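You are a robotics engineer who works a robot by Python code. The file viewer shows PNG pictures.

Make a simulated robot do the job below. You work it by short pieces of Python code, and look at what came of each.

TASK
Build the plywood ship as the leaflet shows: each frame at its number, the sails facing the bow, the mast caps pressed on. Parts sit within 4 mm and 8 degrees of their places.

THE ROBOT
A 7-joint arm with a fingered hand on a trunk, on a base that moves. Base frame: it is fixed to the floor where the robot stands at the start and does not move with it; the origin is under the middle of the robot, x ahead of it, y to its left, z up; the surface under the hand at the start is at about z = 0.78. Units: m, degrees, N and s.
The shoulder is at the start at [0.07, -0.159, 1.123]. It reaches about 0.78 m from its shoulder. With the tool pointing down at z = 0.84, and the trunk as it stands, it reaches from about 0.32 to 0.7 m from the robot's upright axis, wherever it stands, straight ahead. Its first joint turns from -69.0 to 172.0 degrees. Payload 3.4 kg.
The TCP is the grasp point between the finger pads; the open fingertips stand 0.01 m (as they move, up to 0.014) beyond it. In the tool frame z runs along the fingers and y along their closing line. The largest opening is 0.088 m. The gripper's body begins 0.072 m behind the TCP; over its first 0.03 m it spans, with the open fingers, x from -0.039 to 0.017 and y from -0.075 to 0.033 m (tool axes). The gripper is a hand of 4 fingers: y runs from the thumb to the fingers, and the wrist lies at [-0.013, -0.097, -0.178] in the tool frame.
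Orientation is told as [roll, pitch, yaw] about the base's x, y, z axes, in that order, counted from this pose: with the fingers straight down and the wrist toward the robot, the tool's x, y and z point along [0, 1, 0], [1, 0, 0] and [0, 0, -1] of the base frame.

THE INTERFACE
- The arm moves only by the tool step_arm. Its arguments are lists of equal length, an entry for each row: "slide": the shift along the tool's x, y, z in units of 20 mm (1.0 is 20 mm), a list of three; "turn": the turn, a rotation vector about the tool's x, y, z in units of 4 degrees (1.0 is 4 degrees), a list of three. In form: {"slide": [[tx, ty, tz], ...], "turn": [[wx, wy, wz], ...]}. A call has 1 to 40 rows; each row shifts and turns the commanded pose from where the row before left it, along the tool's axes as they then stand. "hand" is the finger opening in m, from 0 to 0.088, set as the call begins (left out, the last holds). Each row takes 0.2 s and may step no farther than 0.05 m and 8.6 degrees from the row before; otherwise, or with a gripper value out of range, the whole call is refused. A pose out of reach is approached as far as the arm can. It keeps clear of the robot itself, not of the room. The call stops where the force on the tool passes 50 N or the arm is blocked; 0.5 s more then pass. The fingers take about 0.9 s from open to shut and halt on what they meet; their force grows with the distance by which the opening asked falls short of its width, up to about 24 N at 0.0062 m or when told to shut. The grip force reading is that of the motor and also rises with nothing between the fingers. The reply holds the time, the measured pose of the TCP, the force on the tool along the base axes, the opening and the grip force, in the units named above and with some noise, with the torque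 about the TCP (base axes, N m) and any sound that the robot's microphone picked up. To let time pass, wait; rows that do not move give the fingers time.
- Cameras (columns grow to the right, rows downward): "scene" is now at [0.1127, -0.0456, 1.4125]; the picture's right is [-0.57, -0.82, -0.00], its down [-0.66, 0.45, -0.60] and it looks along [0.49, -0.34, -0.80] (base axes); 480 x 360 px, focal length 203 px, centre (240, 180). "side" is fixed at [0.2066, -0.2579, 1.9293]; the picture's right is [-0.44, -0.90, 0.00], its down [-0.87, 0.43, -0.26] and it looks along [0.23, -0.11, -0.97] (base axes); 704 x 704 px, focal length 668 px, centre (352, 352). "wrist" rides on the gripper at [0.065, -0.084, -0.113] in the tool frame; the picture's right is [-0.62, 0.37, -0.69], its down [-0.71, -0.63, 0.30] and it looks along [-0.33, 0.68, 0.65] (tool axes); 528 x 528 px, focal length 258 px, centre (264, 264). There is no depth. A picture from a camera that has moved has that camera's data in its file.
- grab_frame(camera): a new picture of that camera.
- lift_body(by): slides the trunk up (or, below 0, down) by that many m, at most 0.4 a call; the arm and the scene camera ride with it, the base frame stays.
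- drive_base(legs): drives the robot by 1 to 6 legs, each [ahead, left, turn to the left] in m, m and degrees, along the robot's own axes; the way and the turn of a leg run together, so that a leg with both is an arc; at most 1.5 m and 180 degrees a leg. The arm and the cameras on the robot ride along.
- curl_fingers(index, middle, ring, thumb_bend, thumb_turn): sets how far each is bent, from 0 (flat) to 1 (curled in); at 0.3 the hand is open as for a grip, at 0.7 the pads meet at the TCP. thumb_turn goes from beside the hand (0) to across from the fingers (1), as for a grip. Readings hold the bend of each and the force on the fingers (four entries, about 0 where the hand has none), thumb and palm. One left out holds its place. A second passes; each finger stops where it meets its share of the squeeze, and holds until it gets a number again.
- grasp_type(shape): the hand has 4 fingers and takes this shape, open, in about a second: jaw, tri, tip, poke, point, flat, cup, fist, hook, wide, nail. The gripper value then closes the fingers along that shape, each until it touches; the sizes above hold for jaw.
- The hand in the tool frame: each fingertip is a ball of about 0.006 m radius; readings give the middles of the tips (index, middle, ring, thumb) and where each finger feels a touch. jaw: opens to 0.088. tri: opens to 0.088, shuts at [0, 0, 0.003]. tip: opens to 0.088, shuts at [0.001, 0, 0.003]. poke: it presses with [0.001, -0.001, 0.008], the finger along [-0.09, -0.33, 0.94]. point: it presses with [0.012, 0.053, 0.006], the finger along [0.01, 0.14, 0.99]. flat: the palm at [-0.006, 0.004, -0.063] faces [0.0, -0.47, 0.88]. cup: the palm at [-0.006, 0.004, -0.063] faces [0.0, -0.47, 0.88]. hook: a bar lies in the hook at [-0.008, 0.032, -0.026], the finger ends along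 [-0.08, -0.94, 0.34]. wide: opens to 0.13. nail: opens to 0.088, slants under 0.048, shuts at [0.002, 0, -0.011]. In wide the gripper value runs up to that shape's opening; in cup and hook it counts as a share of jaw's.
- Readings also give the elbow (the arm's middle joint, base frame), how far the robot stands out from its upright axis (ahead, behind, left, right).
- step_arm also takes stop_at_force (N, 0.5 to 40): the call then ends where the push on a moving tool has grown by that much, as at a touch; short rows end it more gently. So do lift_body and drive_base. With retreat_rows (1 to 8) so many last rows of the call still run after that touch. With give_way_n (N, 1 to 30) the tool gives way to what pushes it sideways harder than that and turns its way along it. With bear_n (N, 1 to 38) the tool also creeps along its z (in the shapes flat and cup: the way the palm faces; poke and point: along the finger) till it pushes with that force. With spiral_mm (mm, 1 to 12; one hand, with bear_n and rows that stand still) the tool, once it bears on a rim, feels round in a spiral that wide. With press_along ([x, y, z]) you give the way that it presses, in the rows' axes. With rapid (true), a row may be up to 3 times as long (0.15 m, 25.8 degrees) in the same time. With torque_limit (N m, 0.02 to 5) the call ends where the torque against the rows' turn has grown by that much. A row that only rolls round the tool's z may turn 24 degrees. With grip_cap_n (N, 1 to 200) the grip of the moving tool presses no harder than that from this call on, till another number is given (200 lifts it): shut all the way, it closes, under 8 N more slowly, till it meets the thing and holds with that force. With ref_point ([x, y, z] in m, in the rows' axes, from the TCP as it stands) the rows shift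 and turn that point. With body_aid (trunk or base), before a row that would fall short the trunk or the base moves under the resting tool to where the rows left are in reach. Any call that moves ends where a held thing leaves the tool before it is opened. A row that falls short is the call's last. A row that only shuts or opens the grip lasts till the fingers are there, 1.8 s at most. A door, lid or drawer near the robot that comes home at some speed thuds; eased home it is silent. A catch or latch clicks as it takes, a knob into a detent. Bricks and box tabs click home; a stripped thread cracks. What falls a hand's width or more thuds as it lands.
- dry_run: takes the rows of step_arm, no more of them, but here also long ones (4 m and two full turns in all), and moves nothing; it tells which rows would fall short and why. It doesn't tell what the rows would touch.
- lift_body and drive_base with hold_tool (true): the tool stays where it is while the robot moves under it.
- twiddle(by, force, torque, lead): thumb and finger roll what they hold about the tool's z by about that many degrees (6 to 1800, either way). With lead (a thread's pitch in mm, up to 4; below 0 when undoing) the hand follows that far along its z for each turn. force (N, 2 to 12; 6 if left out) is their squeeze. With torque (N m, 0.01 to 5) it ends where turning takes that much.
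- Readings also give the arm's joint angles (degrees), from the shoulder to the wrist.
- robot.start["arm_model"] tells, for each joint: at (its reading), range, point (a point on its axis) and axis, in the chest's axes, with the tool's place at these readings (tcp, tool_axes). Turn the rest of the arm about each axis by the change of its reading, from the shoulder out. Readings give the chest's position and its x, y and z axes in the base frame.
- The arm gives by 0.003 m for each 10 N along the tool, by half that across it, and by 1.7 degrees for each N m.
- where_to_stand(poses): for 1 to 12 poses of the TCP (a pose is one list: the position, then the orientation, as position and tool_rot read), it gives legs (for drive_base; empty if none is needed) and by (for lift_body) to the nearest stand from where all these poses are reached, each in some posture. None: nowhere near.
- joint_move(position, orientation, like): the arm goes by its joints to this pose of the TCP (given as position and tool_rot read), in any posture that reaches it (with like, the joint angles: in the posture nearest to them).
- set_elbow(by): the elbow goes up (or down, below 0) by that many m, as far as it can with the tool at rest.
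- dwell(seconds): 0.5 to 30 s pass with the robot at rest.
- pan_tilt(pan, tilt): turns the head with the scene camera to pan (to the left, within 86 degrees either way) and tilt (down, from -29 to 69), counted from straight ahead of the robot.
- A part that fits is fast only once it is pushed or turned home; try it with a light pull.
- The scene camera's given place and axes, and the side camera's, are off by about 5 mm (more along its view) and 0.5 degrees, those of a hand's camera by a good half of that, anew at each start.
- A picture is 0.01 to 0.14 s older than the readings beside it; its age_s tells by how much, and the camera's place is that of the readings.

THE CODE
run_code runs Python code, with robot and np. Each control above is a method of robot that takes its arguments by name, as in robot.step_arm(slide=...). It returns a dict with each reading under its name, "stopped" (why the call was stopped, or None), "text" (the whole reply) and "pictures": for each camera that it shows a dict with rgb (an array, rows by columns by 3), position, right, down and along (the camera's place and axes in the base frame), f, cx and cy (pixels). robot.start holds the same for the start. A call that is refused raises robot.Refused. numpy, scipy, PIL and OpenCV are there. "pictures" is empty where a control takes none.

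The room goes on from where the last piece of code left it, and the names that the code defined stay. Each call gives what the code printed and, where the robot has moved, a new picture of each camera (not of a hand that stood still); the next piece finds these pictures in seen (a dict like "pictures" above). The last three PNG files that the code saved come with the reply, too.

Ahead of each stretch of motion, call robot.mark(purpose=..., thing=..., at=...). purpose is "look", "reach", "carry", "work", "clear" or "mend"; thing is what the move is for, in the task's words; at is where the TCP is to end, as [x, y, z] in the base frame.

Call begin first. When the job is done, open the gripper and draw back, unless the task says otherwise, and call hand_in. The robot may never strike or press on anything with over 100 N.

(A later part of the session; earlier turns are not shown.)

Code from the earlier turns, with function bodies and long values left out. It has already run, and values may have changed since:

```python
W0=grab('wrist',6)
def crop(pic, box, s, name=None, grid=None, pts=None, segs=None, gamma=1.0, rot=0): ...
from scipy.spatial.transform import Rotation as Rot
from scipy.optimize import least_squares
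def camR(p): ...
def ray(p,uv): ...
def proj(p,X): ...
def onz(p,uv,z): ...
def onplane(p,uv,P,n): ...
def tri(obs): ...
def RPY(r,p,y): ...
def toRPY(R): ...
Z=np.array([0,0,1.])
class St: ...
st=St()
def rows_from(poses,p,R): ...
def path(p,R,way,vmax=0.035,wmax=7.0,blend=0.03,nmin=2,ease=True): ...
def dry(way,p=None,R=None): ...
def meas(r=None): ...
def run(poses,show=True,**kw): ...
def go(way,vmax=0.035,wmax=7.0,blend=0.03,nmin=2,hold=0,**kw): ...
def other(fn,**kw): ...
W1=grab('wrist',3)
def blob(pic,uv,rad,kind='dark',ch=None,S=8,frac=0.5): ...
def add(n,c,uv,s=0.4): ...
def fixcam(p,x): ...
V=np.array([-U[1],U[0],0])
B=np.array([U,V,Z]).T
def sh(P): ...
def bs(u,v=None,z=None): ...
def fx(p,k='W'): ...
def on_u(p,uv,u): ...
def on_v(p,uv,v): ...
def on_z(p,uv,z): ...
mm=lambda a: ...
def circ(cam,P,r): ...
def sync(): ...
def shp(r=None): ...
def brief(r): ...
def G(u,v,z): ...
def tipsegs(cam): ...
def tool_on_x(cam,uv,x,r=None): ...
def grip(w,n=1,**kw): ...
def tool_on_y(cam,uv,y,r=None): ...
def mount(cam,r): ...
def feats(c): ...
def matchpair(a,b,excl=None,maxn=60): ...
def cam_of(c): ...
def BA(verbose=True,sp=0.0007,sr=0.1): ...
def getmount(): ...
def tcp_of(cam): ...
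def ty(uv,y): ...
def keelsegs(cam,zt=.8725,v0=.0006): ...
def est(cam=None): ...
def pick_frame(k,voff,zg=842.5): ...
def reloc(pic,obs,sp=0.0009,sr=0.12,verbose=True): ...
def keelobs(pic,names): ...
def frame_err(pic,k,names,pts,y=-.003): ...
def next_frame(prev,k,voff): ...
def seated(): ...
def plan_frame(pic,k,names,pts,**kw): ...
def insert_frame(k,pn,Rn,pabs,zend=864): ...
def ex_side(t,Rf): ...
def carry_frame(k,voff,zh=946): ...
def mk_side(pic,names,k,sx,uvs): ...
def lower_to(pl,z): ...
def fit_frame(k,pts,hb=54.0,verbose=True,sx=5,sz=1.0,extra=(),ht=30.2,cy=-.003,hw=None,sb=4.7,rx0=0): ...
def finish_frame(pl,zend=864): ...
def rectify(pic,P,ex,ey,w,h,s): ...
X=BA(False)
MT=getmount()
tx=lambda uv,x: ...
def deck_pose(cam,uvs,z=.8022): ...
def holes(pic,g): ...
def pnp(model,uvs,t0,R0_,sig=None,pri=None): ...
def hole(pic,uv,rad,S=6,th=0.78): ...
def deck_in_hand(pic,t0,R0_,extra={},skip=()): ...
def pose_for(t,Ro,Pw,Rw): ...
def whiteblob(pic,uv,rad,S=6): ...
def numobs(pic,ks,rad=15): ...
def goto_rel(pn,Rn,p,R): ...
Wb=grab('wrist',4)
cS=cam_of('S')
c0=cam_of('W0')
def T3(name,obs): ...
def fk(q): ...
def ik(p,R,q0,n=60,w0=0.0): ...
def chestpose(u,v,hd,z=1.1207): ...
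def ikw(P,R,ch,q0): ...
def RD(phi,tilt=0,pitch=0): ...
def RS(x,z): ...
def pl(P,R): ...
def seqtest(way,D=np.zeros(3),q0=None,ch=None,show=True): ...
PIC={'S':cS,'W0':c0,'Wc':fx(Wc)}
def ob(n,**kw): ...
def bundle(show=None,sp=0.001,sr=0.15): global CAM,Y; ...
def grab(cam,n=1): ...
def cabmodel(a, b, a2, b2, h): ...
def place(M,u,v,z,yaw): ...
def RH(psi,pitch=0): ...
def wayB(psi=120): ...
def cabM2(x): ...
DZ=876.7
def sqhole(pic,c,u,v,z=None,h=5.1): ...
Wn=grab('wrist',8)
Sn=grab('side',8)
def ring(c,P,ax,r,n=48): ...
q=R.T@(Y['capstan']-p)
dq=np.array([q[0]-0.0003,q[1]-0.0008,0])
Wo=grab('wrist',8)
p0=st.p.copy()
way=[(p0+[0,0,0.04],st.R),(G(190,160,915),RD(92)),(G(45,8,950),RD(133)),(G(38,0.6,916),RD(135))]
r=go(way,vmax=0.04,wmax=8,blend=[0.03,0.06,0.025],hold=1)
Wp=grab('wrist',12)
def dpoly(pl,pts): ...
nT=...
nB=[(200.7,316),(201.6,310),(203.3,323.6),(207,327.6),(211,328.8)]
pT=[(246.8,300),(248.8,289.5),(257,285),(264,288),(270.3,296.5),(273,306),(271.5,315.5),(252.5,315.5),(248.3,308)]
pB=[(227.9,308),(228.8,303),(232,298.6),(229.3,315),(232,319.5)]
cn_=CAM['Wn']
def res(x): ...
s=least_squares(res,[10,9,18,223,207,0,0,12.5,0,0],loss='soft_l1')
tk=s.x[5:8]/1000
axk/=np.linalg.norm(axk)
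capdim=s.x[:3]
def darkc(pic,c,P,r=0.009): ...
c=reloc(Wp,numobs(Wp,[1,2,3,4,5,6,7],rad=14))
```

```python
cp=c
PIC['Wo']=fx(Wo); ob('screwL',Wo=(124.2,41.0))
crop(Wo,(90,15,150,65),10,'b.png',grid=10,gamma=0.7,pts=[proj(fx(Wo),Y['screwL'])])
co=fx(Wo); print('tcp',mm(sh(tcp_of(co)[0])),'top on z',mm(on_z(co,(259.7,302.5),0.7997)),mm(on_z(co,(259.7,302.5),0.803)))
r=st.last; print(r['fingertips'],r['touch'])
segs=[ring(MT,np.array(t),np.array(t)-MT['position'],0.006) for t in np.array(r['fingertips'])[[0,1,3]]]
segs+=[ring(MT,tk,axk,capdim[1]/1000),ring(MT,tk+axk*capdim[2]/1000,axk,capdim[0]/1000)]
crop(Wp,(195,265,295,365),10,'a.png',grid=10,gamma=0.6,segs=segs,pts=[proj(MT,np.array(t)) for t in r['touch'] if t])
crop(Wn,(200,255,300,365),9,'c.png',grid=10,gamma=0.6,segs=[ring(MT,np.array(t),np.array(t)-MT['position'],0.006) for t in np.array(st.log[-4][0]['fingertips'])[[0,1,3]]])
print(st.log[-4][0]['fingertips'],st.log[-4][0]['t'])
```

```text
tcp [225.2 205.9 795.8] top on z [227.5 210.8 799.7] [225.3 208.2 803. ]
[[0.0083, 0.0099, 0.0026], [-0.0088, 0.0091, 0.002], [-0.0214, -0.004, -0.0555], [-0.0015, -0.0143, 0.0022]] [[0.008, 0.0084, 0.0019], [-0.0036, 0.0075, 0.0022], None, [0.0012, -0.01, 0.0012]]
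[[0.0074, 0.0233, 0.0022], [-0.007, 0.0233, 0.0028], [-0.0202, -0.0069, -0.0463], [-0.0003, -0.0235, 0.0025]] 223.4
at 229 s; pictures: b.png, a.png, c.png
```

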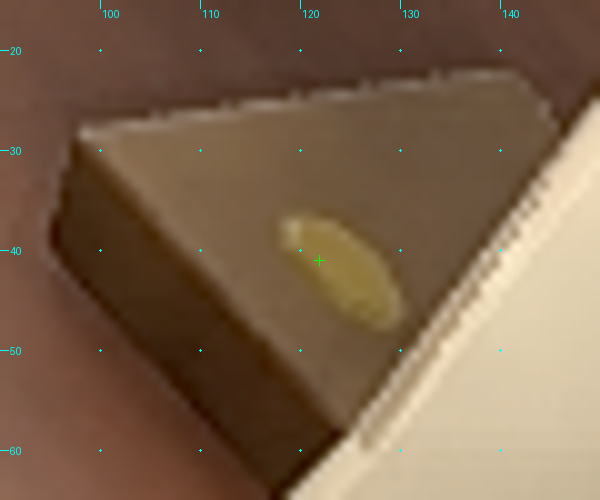

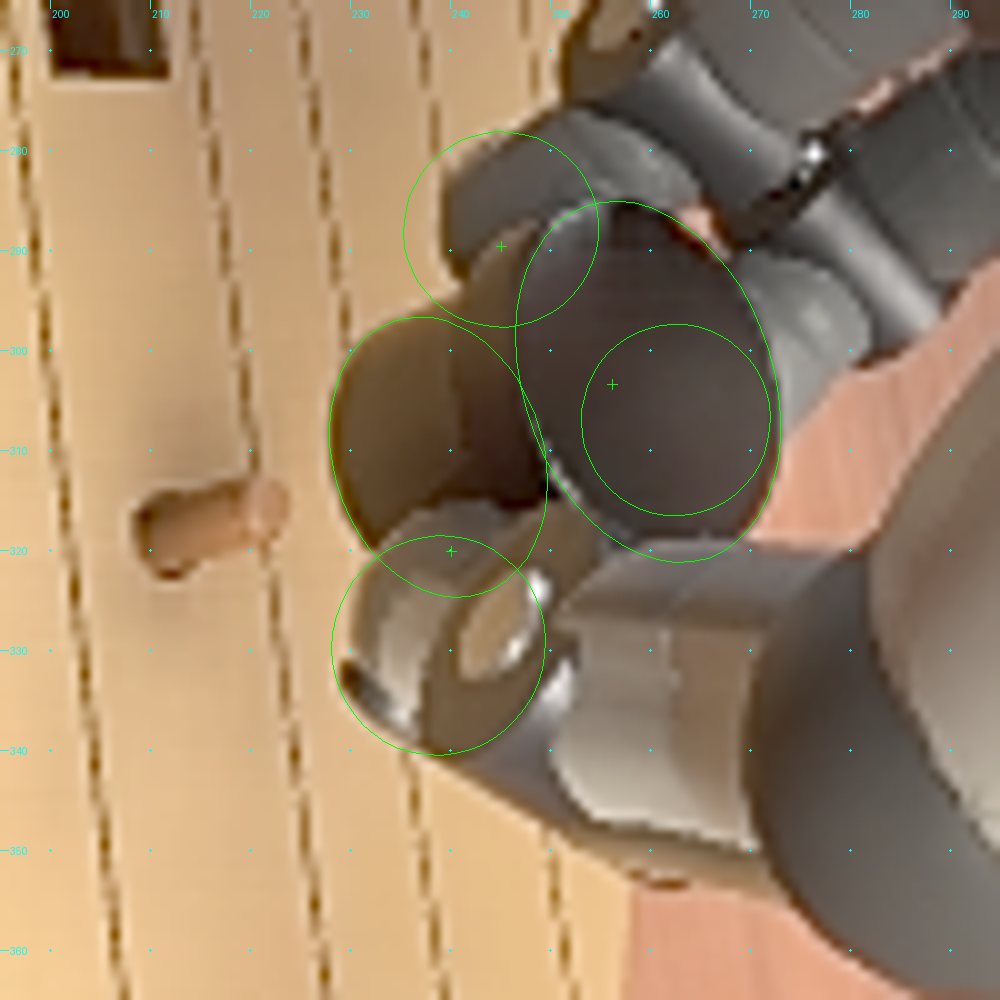

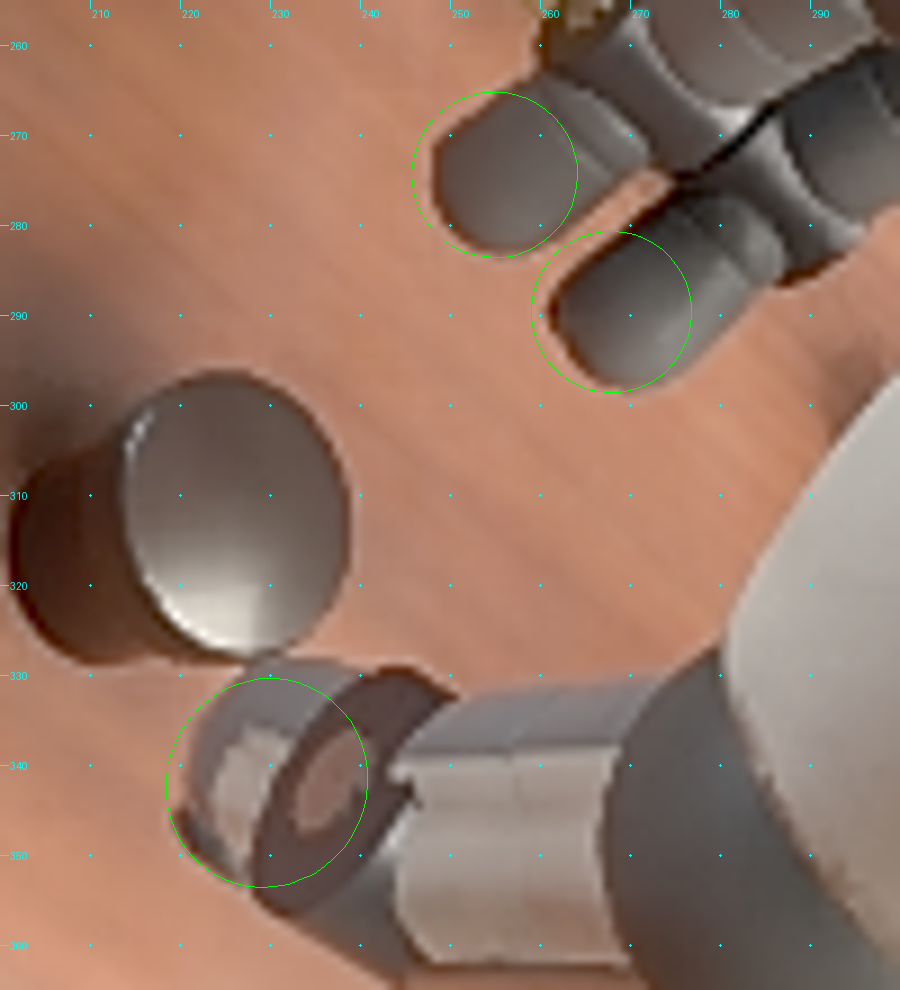

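```python
def res(x):
    rt,rb,H,u,v,a,b,c_,tx_,ty_=x; e=[]
    P=G(u,v,781.7); e+=[dpoly(ring(cn_,P+Z*H/1000,Z,rt/1000,120),nT)/.6,dpoly(ring(cn_,P,Z,rb/1000,120),nB)/.6]
    t=np.array([a,b,c_])/1000; ax=np.array([np.radians(tx_),np.radians(ty_),-1]); ax/=np.linalg.norm(ax)
    e+=[dpoly(ring(MT,t+ax*H/1000,ax,rt/1000,120),pT)/.6,dpoly(ring(MT,t,ax,rb/1000,120),pB)/.6]
    mid=(t+ax*(t[2]-0.002))*1000
    e+=[[(mid[1]+0.9)/0.4,(mid[0]-0.8)/0.7,tx_/4,ty_/4]]
    return np.concatenate(e)
s=least_squares(res,[10,9,18,223,207,0,0,9,0,0]); print(s.x.round(2),np.sqrt(np.diag(np.linalg.inv(s.jac.T@s.jac))).round(2),np.abs(s.fun).max())
tk=s.x[5:8]/1000; axk=np.array([np.radians(s.x[8]),np.radians(s.x[9]),-1]); axk/=np.linalg.norm(axk); capdim=s.x[:3]
def align(ax_tool,R,target=None):
    "smallest turn of the tool that stands the held axis along target"
    a=R@ax_tool; t=Z if target is None else target; v=np.cross(a,t); n=np.linalg.norm(v)
    return (Rot.from_rotvec(v/n*np.arctan2(n,a@t)).as_matrix() if n>1e-9 else np.eye(3))@R
p,R=tcp_of(cp); print('now',mm(sh(p+R@tk)))
Rn=align(axk,R); pn=G(38.05,0.6,891)-Rn@tk
r=go([goto_rel(pn,Rn,p,R)],vmax=0.01,nmin=3,hold=1)
Wq=grab('wrist',10); cq=reloc(Wq,numobs(Wq,[1,2,3,4,5,6,7],rad=14)); p,R=tcp_of(cq); print('now',mm(sh(p+R@tk)),np.degrees(B.T@R@axk).round(1))
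crop(Wq,(195,265,295,365),10,'a.png',grid=10,gamma=0.6,segs=[ring(MT,tk,axk,capdim[1]/1000),ring(MT,tk+axk*capdim[2]/1000,axk,capdim[0]/1000),ring(cq,G(38.05,0.6,DZ),Z,.003)])
```

```text
[ 10.58   9.03  18.14 223.19 207.82   1.01  -1.09   7.91   0.76   3.83] [0.14 0.5  0.79 0.41 0.51 0.4  0.38 0.82 1.19 1.33] 0.9563839920654899
now [ 38.3  -0.2 907.8]
t 230.3 stop None | ship [ 37.2   0.9 900. ] rot [0.9, -3.8, 26.9] err [-1.1 -0.3  0.8] F [-0.2 -0.7 -0.8] M [ 0.03 -0.01  0.05] w 0.0127 g 6.3 ff [4.4, 1.9, 0.0, 0.0, 5.2, 0.0]
    {'touch': [[0.006, 0.0082, 0.0023], [-0.0039, 0.0061, 0.0017], None, [0.001, -0.0102, 0.0018]]}
reloc shift [-0.4 -0.8 -0.2] [ 0.   -0.05  0.03] res [[0.1, 0.0], [0.0, 0.1], [0.0, -0.1], [-0.1, -0.0], [-0.2, -0.0], [0.1, -0.1], [0.0, 0.1]]
now [ 37.6  -0.1 891.9] [ 0.2  0.1 57.3]
at 230 s; pictures: scene, wrist, side, a.png
```

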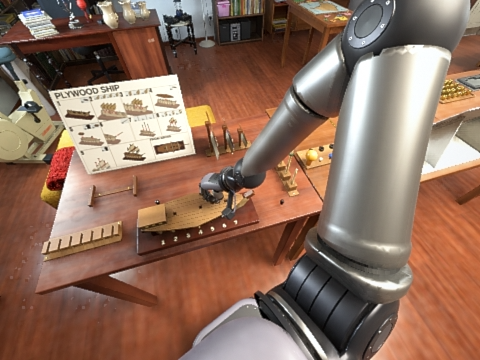

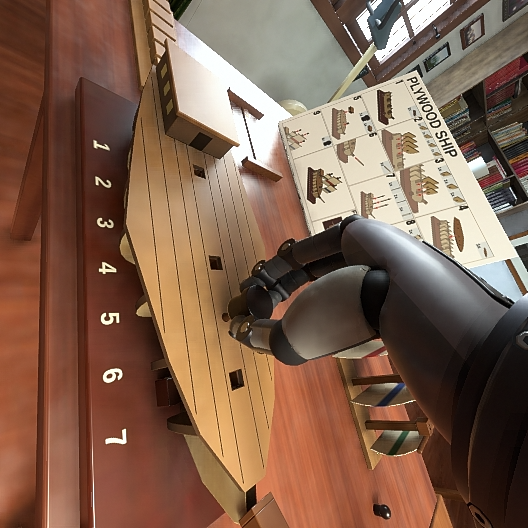

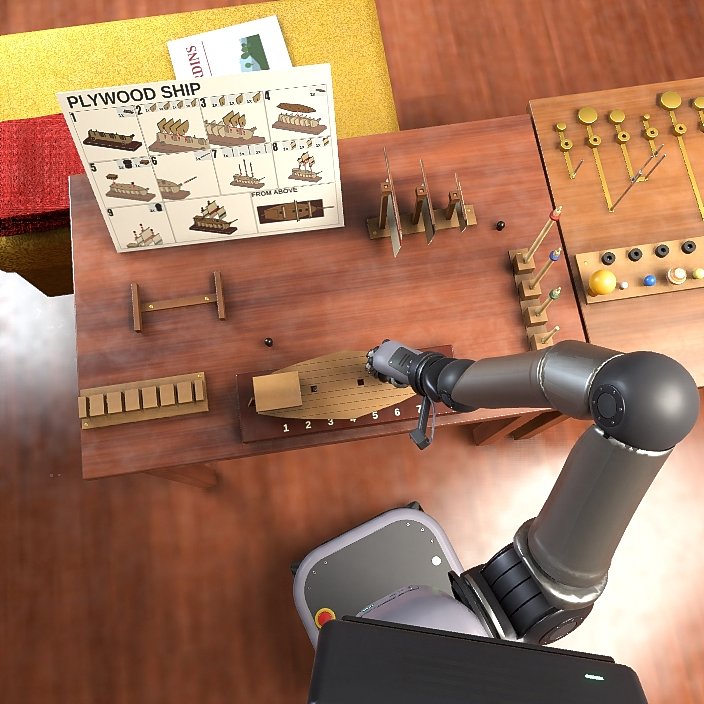

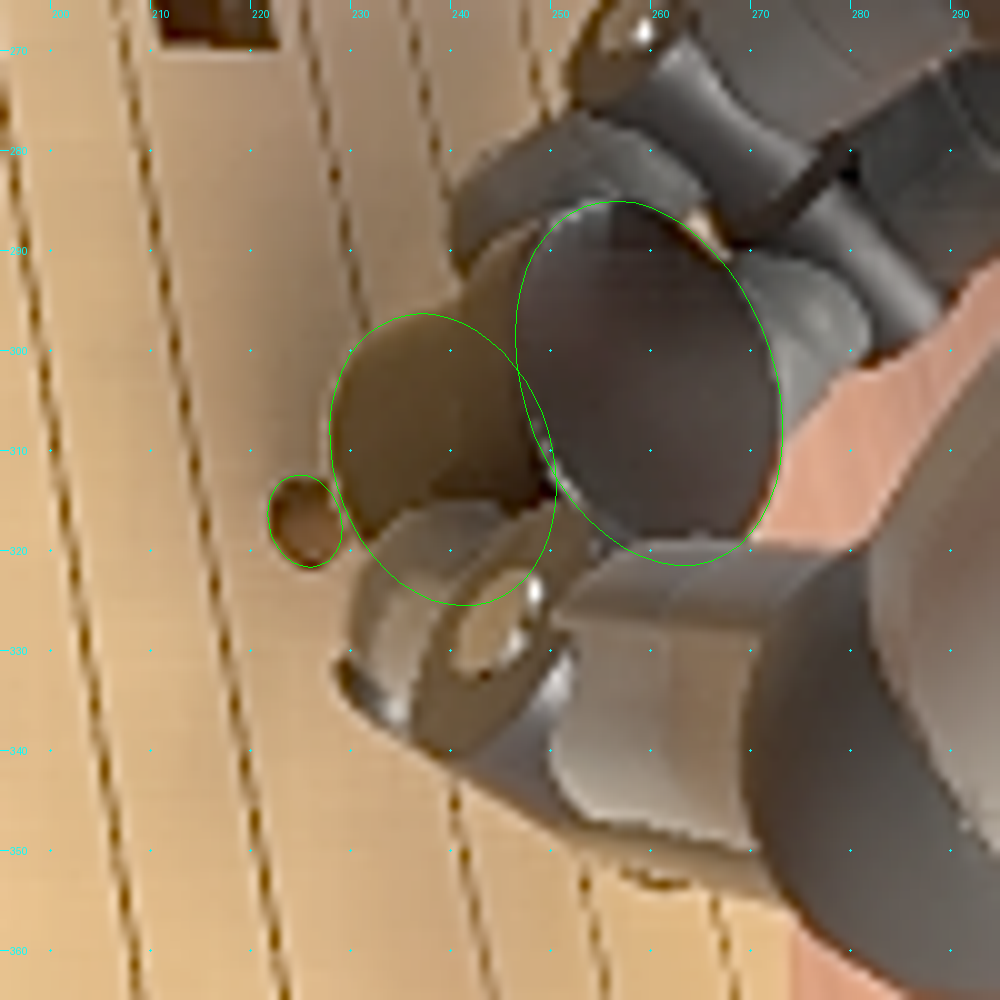

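```python
dl=B@np.array([0.0004,0.0004,0])
r=go([(st.p+dl+[0,0,-0.002],st.R),(st.p+dl+[0,0,-0.018],st.R)],vmax=0.003,blend=0.001,stop_at_force=2.0)
Wr=grab('wrist',8); cr=reloc(Wr,numobs(Wr,[1,2,3,4,5,6,7],rad=14)); p,R=tcp_of(cr); print('now',mm(sh(p+R@tk)),np.degrees(B.T@R@axk).round(1))
crop(Wr,(195,265,295,365),10,'a.png',grid=10,gamma=0.6,segs=[ring(MT,tk,axk,capdim[1]/1000),ring(cr,G(38.05,0.6,DZ),Z,.009),ring(cr,G(38.05,0.6,DZ+18.1),Z,.0106)])
```

```text
t 232.5 stop stopped in row 9: the force on the tool changed by as much as was asked; the commanded pose now lies on the row's line, as far along as the tool got | ship [ 38.6   1.2 886.3] rot [0.9, -3.8, 26.9] err [0. 0. 0.] F [0.7 0.2 1.2] M [ 0.02  0.01 -0.01] w 0.0109 g 7.3 ff [5.0, 3.1, 0.0, 0.0, 6.2, 0.1]
    {'touch': [[0.0063, 0.0079, 0.0012], [-0.0043, 0.0062, 0.0029], None, [0.0014, -0.0096, 0.0006]], 'stopped in row 9': "the force on the tool changed by as much as was asked; the commanded pose now lies on the row's line, as far along as the tool got"}
reloc shift [ 0.5 -0.7 -0.1] [-0.04 -0.03  0.  ] res [[0.1, -0.0], [0.0, 0.0], [-0.1, -0.1], [-0.2, 0.0], [-0.0, -0.0], [0.1, 0.1], [-0.0, 0.0]]
now [ 37.6   0.8 877.6] [ 0.1  0.1 57.3]
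at 232 s; pictures: scene, wrist, side, a.png
```

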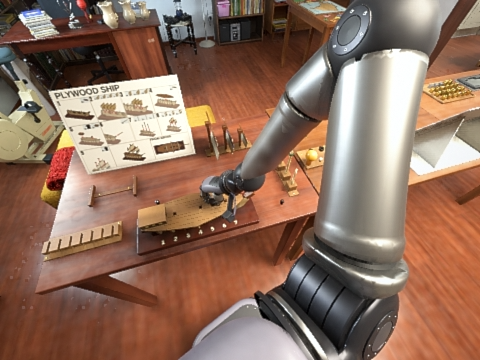

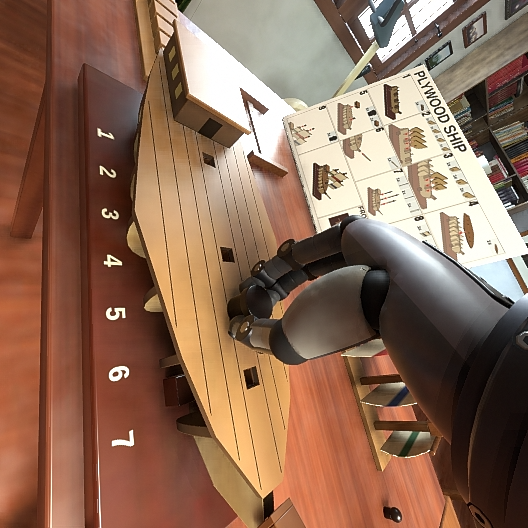

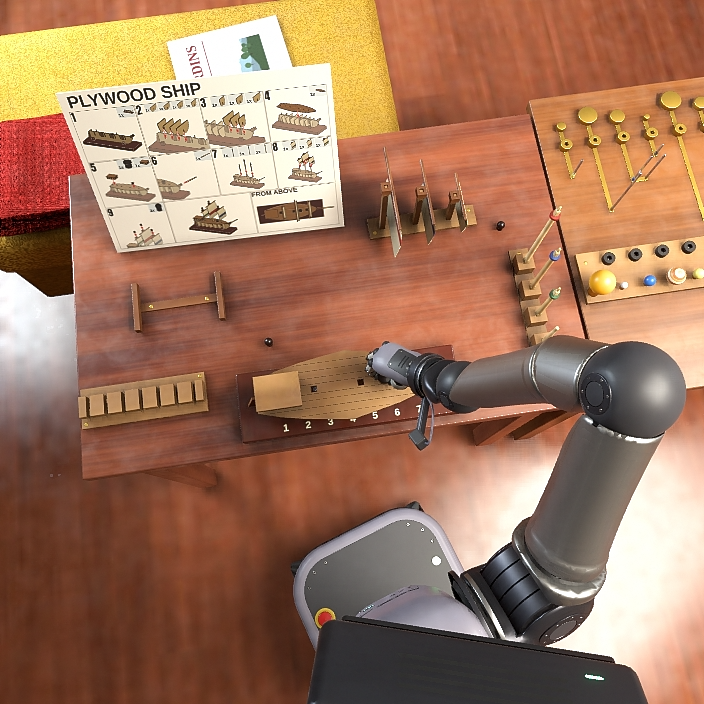

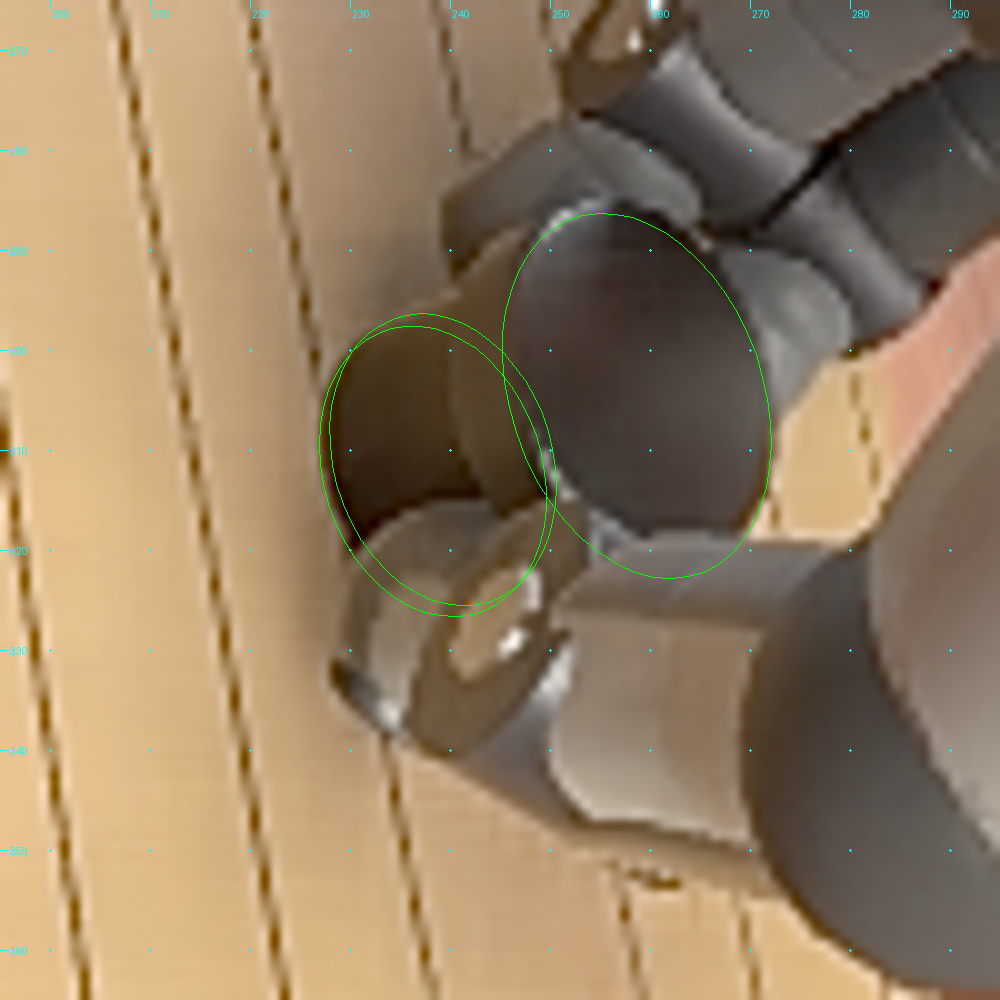

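```python
P=G(165,0.5,888); lst=[]
for n,v in list(globals().items()):
    if isinstance(v,dict) and 'rgb' in v and getattr(v['rgb'],'shape',(0,))[0]==528 and n[0]=='W':
        c=fx(v); d=(P-c['position'])@c['along']; uv=proj(c,P)
        if d>0 and 0<uv[0]<528 and 0<uv[1]<528: lst.append(n); print(n,round(d,3),uv.round(0),mm(sh(c['position'])).round(0))
crop(W0,(110,303,155,348),22,'a.png',grid=5,gamma=0.8)
Sr=grab('side',1); crop(Sn,(430,352,475,387),22,'b.png',grid=5,gamma=0.8)
crop(W1,(0,455,90,528),11,'c.png',grid=5,gamma=0.8)
```

```text
W0 0.333 [139. 334.] [ 130. -127. 1245.]
WE 0.232 [410. 486.] [-134.  -91. 1002.]
WE2 0.229 [416. 488.] [-140.  -90.  983.]
WE3 0.224 [431. 491.] [-142.  -90.  973.]
Wa 0.224 [431. 491.] [-142.  -90.  973.]
Wb 0.224 [430. 490.] [-142.  -90.  973.]
at 232 s; pictures: a.png, b.png, c.png
```

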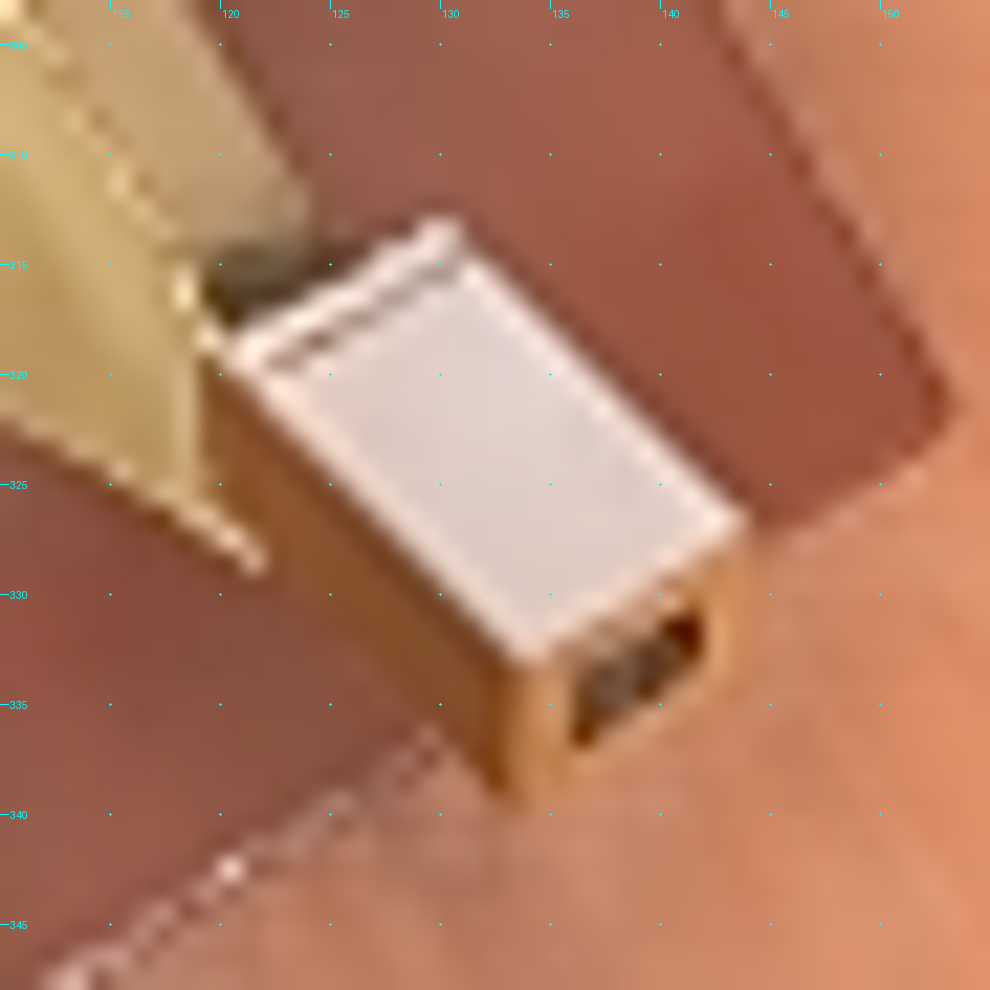

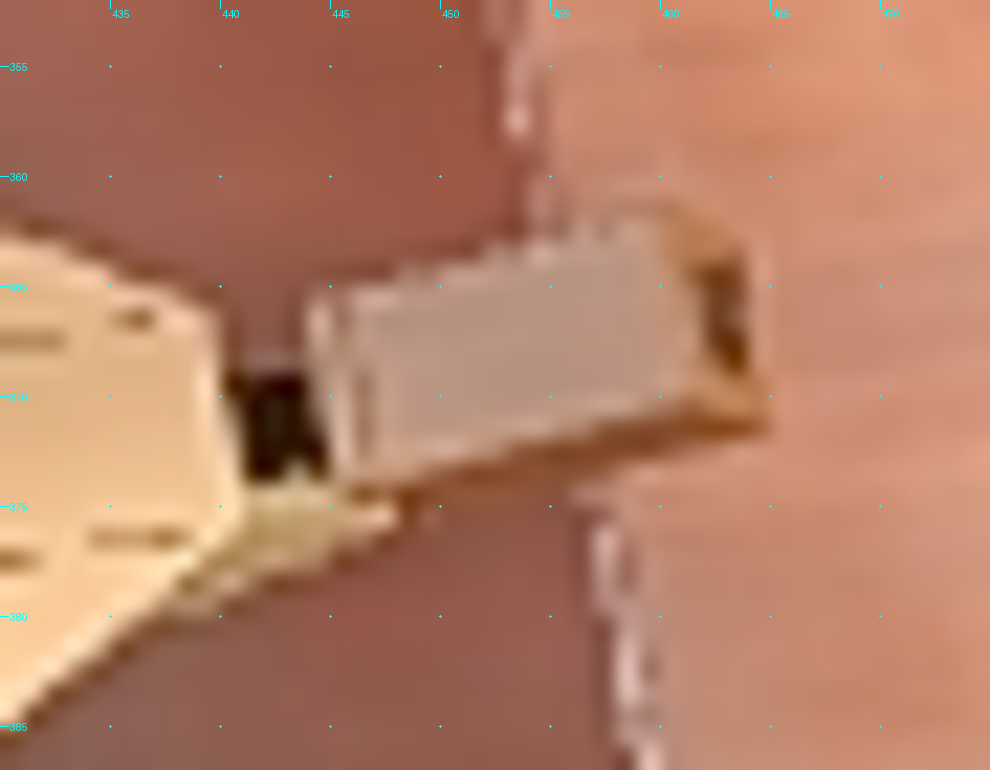

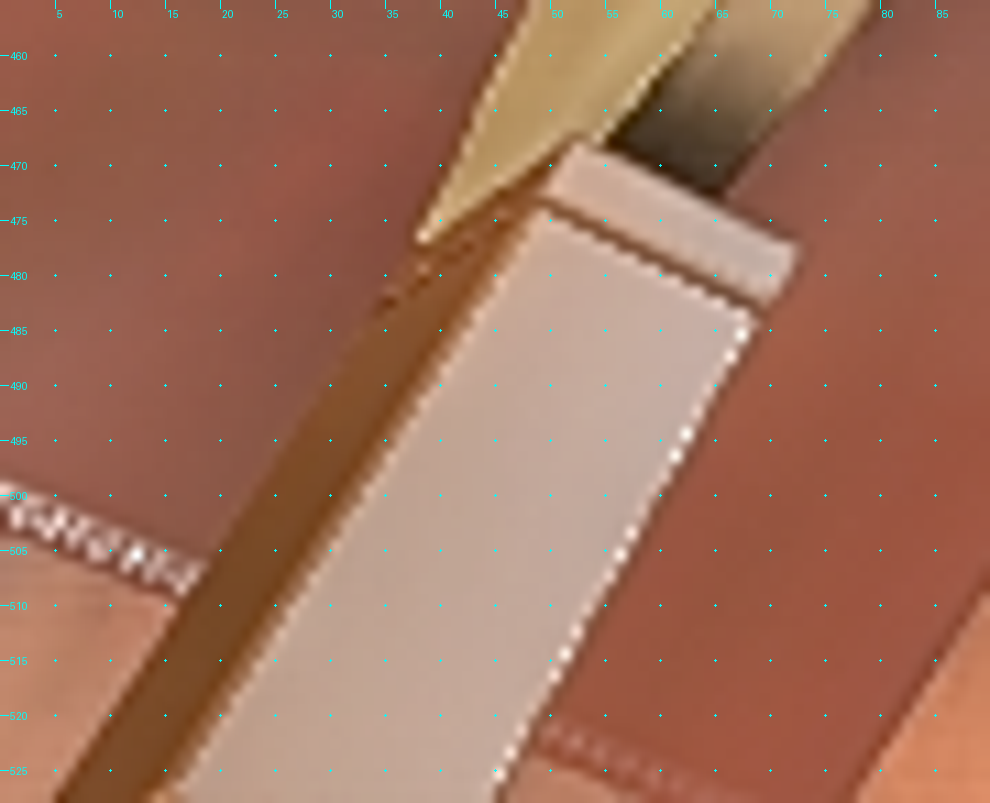

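```python
cb_=reloc(Wb,numobs(Wb,[1,2,3,6,7],rad=16)); c1=cam_of('W1')
def sockM(u,v,z,ang,w,L,hh):
    a=np.radians(ang); ax=B@np.array([np.cos(a),0,np.sin(a)]); up=B@np.array([-np.sin(a),0,np.cos(a)]); P=G(u,v,z); w/=1000;L/=1000;hh/=1000
    M={'M':P}
    for n,sv,su in (('TN',-1,1),('TF',1,1),('BN',-1,-1),('BF',1,-1)):
        M['f'+n]=P+sv*w*V+su*w*up; M['r'+n]=M['f'+n]-L*ax; M['h'+n]=P+sv*hh*V+su*hh*up
    return M,ax,up
sv=[(c0,{'rTN':(120.1,319.0),'rTF':(130.1,312.7),'fTN':(134.0,333.4),'fTF':(144.1,326.6),'fBN':(133.2,340.1),'M':(138.8,333.6),'hBN':(136.0,337.5),'hTF':(141.9,329.9)}),
    (cS,{'rTN':(445.3,374.4),'rTF':(443.9,365.1),'fTN':(461.4,370.6),'fTF':(459.9,361.3),'fBN':(465.2,371.7),'M':(462.6,366.5)}),
    (c1,{'rTN':(52,467.2),'rTF':(73,477.6)}),(cp,{'rTN':(217.7,502.3),'rTF':(244.5,479.2)})]
def fitsock(sv):
    def res(x):
        M=sockM(*x)[0]; return np.concatenate([(proj(c,M[k])-uv)/.4 for c,o in sv for k,uv in o.items()])
    s=least_squares(res,[165,0.5,885,25,7.5,28,4.3],loss='soft_l1'); print(s.x.round(2),np.sqrt(np.diag(np.linalg.inv(s.jac.T@s.jac))).round(2),np.abs(s.fun).max().round(1)); return s.x
sx=fitsock(sv); SM,sax,sup=sockM(*sx)
def socksegs(c,M):
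    return [proj(c,np.array([M[p+k] for k in('TN','TF','BF','BN','TN')])) for p in 'frh']+[proj(c,np.array([M['f'+k],M['r'+k]])) for k in('TN','TF','BF','BN')]
crop(Wb,(390,455,460,520),14,'a.png',grid=5,gamma=0.8,segs=socksegs(cb_,SM))
crop(Wp,(205,470,275,528),14,'b.png',grid=5,gamma=0.8,segs=socksegs(cp,SM))
crop(Wb,(395,400,480,528),8,'c.png',grid=10,gamma=0.9)
```

```text
reloc shift [0.7 0.7 0.3] [0.01 0.04 0.  ] res [[-0.0, 0.0], [0.1, -0.0], [0.1, -0.0], [0.1, 0.1], [-0.2, -0.0]]
[164.7    0.24 888.48  33.28   7.53  28.57   4.17] [0.22 0.31 1.02 1.21 0.15 0.28 0.29] 23.5
at 232 s; pictures: a.png, b.png, c.png
```

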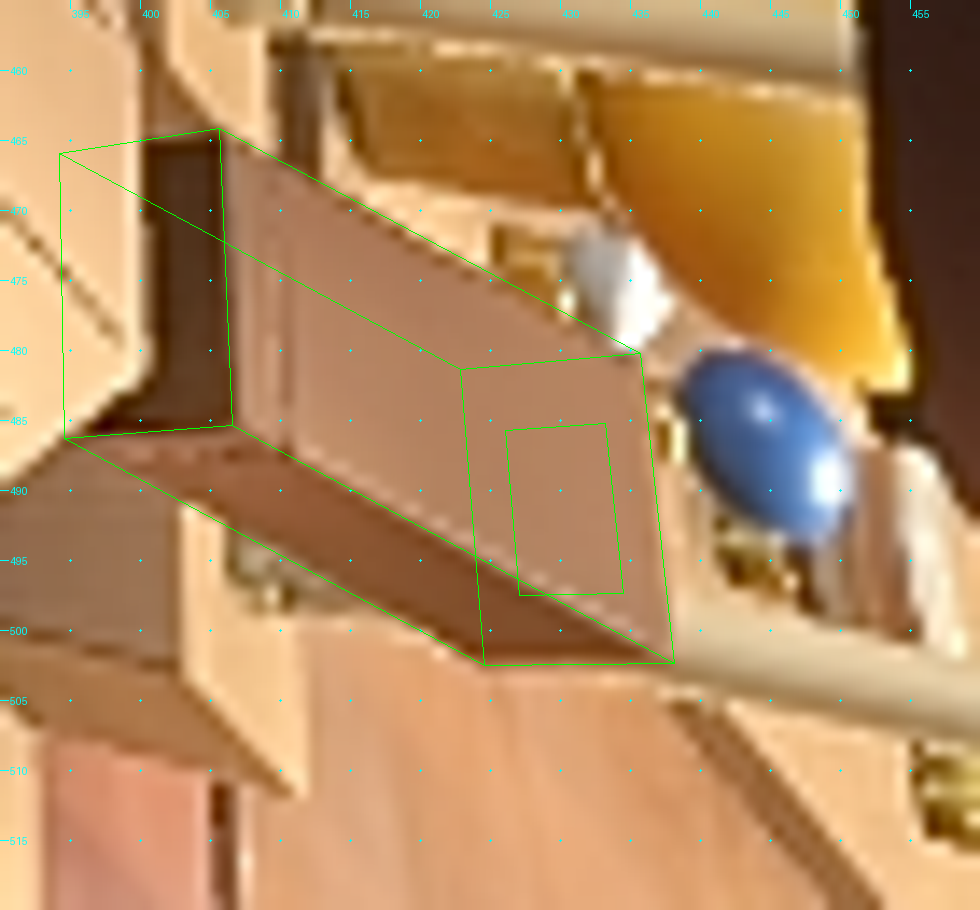

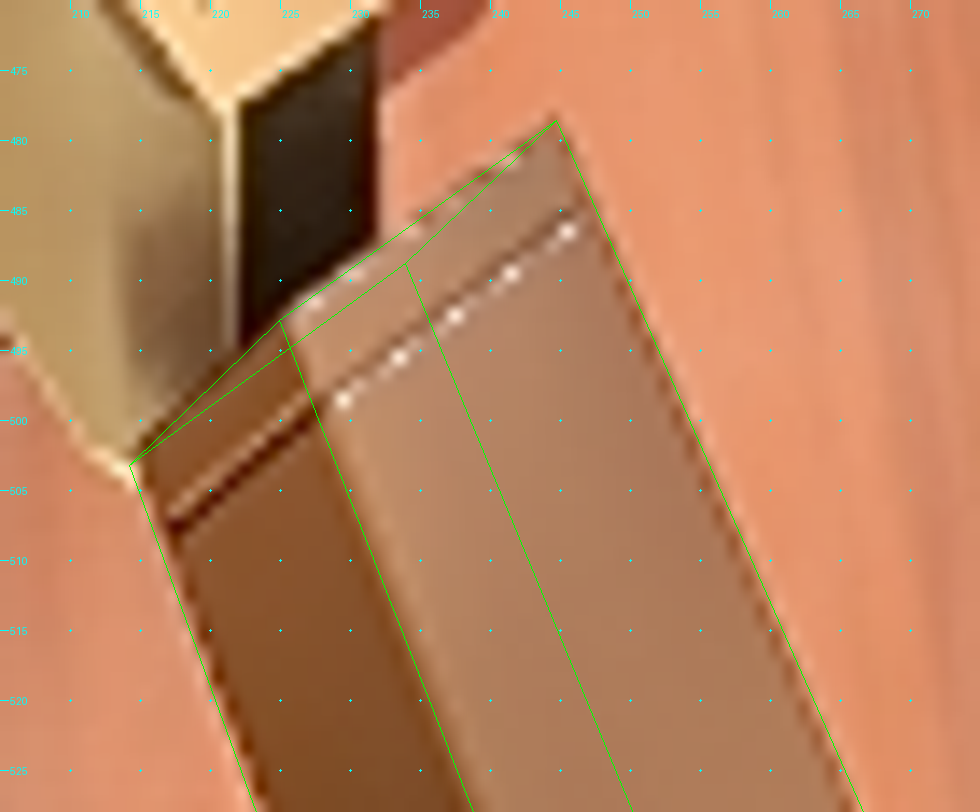

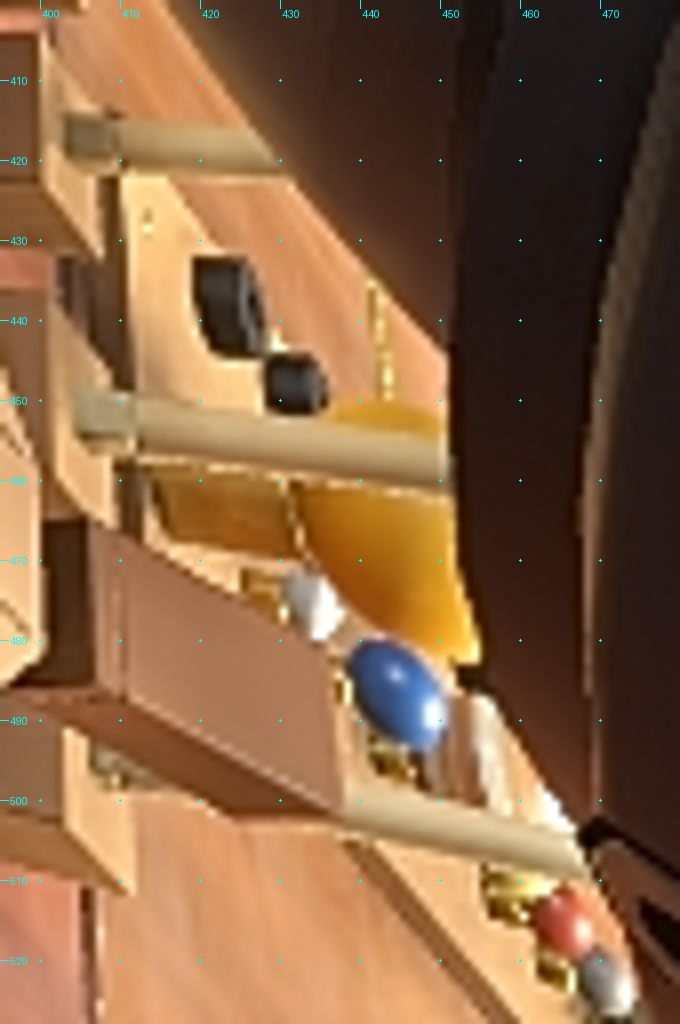

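```python
sv[3]=(cp,{'rTN':(225.2,492.7),'rBN':(214.5,503),'rTF':(244.7,478.6)})
sv.append((cb_,{'rTF':(405.8,464.5),'rTN':(406.6,485.6),'fTN':(438.2,502.3),'fBN':(424.5,502.6),'fTF':(435.8,480.3)}))
sx=fitsock(sv); SM,sax,sup=sockM(*sx)
Rb=Rot.from_rotvec(V*np.radians(90-sx[3])).as_matrix()
for ph,ph2 in ((0,0),(0,90),(20,20),(20,110),(180,180),(180,90)):
    Rp=Rb@RD(ph2)
    way=[(st.p+[0,0,0.06],st.R),(G(250,20,990),RD((ph+135)/2)),(G(328,41,930),RD(ph)),(G(328,41,878),RD(ph)),(G(328,41,925),RD(ph)),(SM['M']+sax*0.12,Rp),(SM['M']+sax*0.065,Rp),(SM['M']+sax*0.12,Rp)]
    print(ph,ph2); seqtest(way[:-1],show=True) if (ph,ph2) in((0,0),(0,90)) else None
    dry(way)
```

```text
[164.67   0.26 888.5   32.92   7.5   28.59   4.17] [0.18 0.1  0.18 0.46 0.07 0.18 0.29] 2.1
0 0
[ 39.   1. 946.] [165.  27.  -5. 139. -28.   9. -18.] 0.0 elbow [ 247. -192. 1353.] wrist [ 126.  -65. 1117.]
[250.  20. 990.] [170.  -0. -36. 138. -35.   3.  42.] 0.0 elbow [ 145. -246. 1393.] wrist [ 224.  -74. 1168.]
[328.  41. 930.] [132.  -9. -45. 115.   1. -25.  80.] 0.0 elbow [  59. -119. 1295.] wrist [ 231.   28. 1108.]
[328.  41. 878.] [124.  -7. -43. 113.   3. -19.  84.] 0.0 elbow [  61.  -93. 1262.] wrist [ 231.   28. 1056.]
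[328.  41. 925.] [132.  -9. -45. 115.   1. -24.  81.] 0.0 elbow [  59. -116. 1292.] wrist [ 231.   28. 1103.]
[265.   0. 954.] [169.  32. -45. 111.   4. -49.  54.] 0.0 elbow [ 290. -208. 1339.] wrist [ 362.  -12. 1132.]
[219.   0. 924.] [164.  32. -38. 117.   6. -40.  57.] 0.0 elbow [ 283. -190. 1333.] wrist [ 316.  -12. 1102.]
every row is in reach
fingertips at the last pose, as now bent (base frame): [[0.329, -0.628, 0.941], [0.315, -0.624, 0.943], [0.289, -0.659, 0.985], [0.326, -0.615, 0.962]]
0 90
[ 39.   1. 946.] [165.  27.  -5. 139. -28.   9. -18.] 0.0 elbow [ 247. -192. 1353.] wrist [ 126.  -65. 1117.]
[250.  20. 990.] [170.  -0. -36. 138. -35.   3.  42.] 0.0 elbow [ 145. -246. 1393.] wrist [ 224.  -74. 1168.]
[328.  41. 930.] [132.  -9. -45. 115.   1. -25.  80.] 0.0 elbow [  59. -119. 1295.] wrist [ 231.   28. 1108.]
[328.  41. 878.] [124.  -7. -43. 113.   3. -19.  84.] 0.0 elbow [  61.  -93. 1262.] wrist [ 231.   28. 1056.]
[328.  41. 925.] [132.  -9. -45. 115.   1. -24.  81.] 0.0 elbow [  59. -116. 1292.] wrist [ 231.   28. 1103.]
[265.   0. 954.] [ 170.   44.  -63.  114. -114.   62.   95.] 0.0 elbow [ 341. -210. 1298.] wrist [ 422.  -97. 1040.]
[219.   0. 924.] [ 169.   49.  -57.  120. -109.   53.   86.] 0.0 elbow [ 353. -206. 1282.] wrist [ 375.  -97. 1010.]
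every row is in reach
fingertips at the last pose, as now bent (base frame): [[0.334, -0.62, 0.956], [0.331, -0.628, 0.944], [0.301, -0.677, 0.964], [0.31, -0.618, 0.951]]
20 20
every row is in reach
fingertips at the last pose, as now bent (base frame): [[0.332, -0.627, 0.944], [0.318, -0.626, 0.941], [0.288, -0.663, 0.979], [0.321, -0.614, 0.962]]
20 110
every row is in reach
fingertips at the last pose, as now bent (base frame): [[0.332, -0.618, 0.958], [0.333, -0.626, 0.947], [0.308, -0.68, 0.964], [0.31, -0.621, 0.947]]
180 180
every row is in reach
fingertips at the last pose, as now bent (base frame): [[0.319, -0.613, 0.958], [0.332, -0.619, 0.958], [0.328, -0.676, 0.978], [0.321, -0.629, 0.939]]
180 90
every row is in reach
fingertips at the last pose, as now bent (base frame): [[0.334, -0.62, 0.956], [0.331, -0.628, 0.944], [0.301, -0.677, 0.964], [0.31, -0.618, 0.951]]
at 232 s; pictures: scene, wrist, side
```

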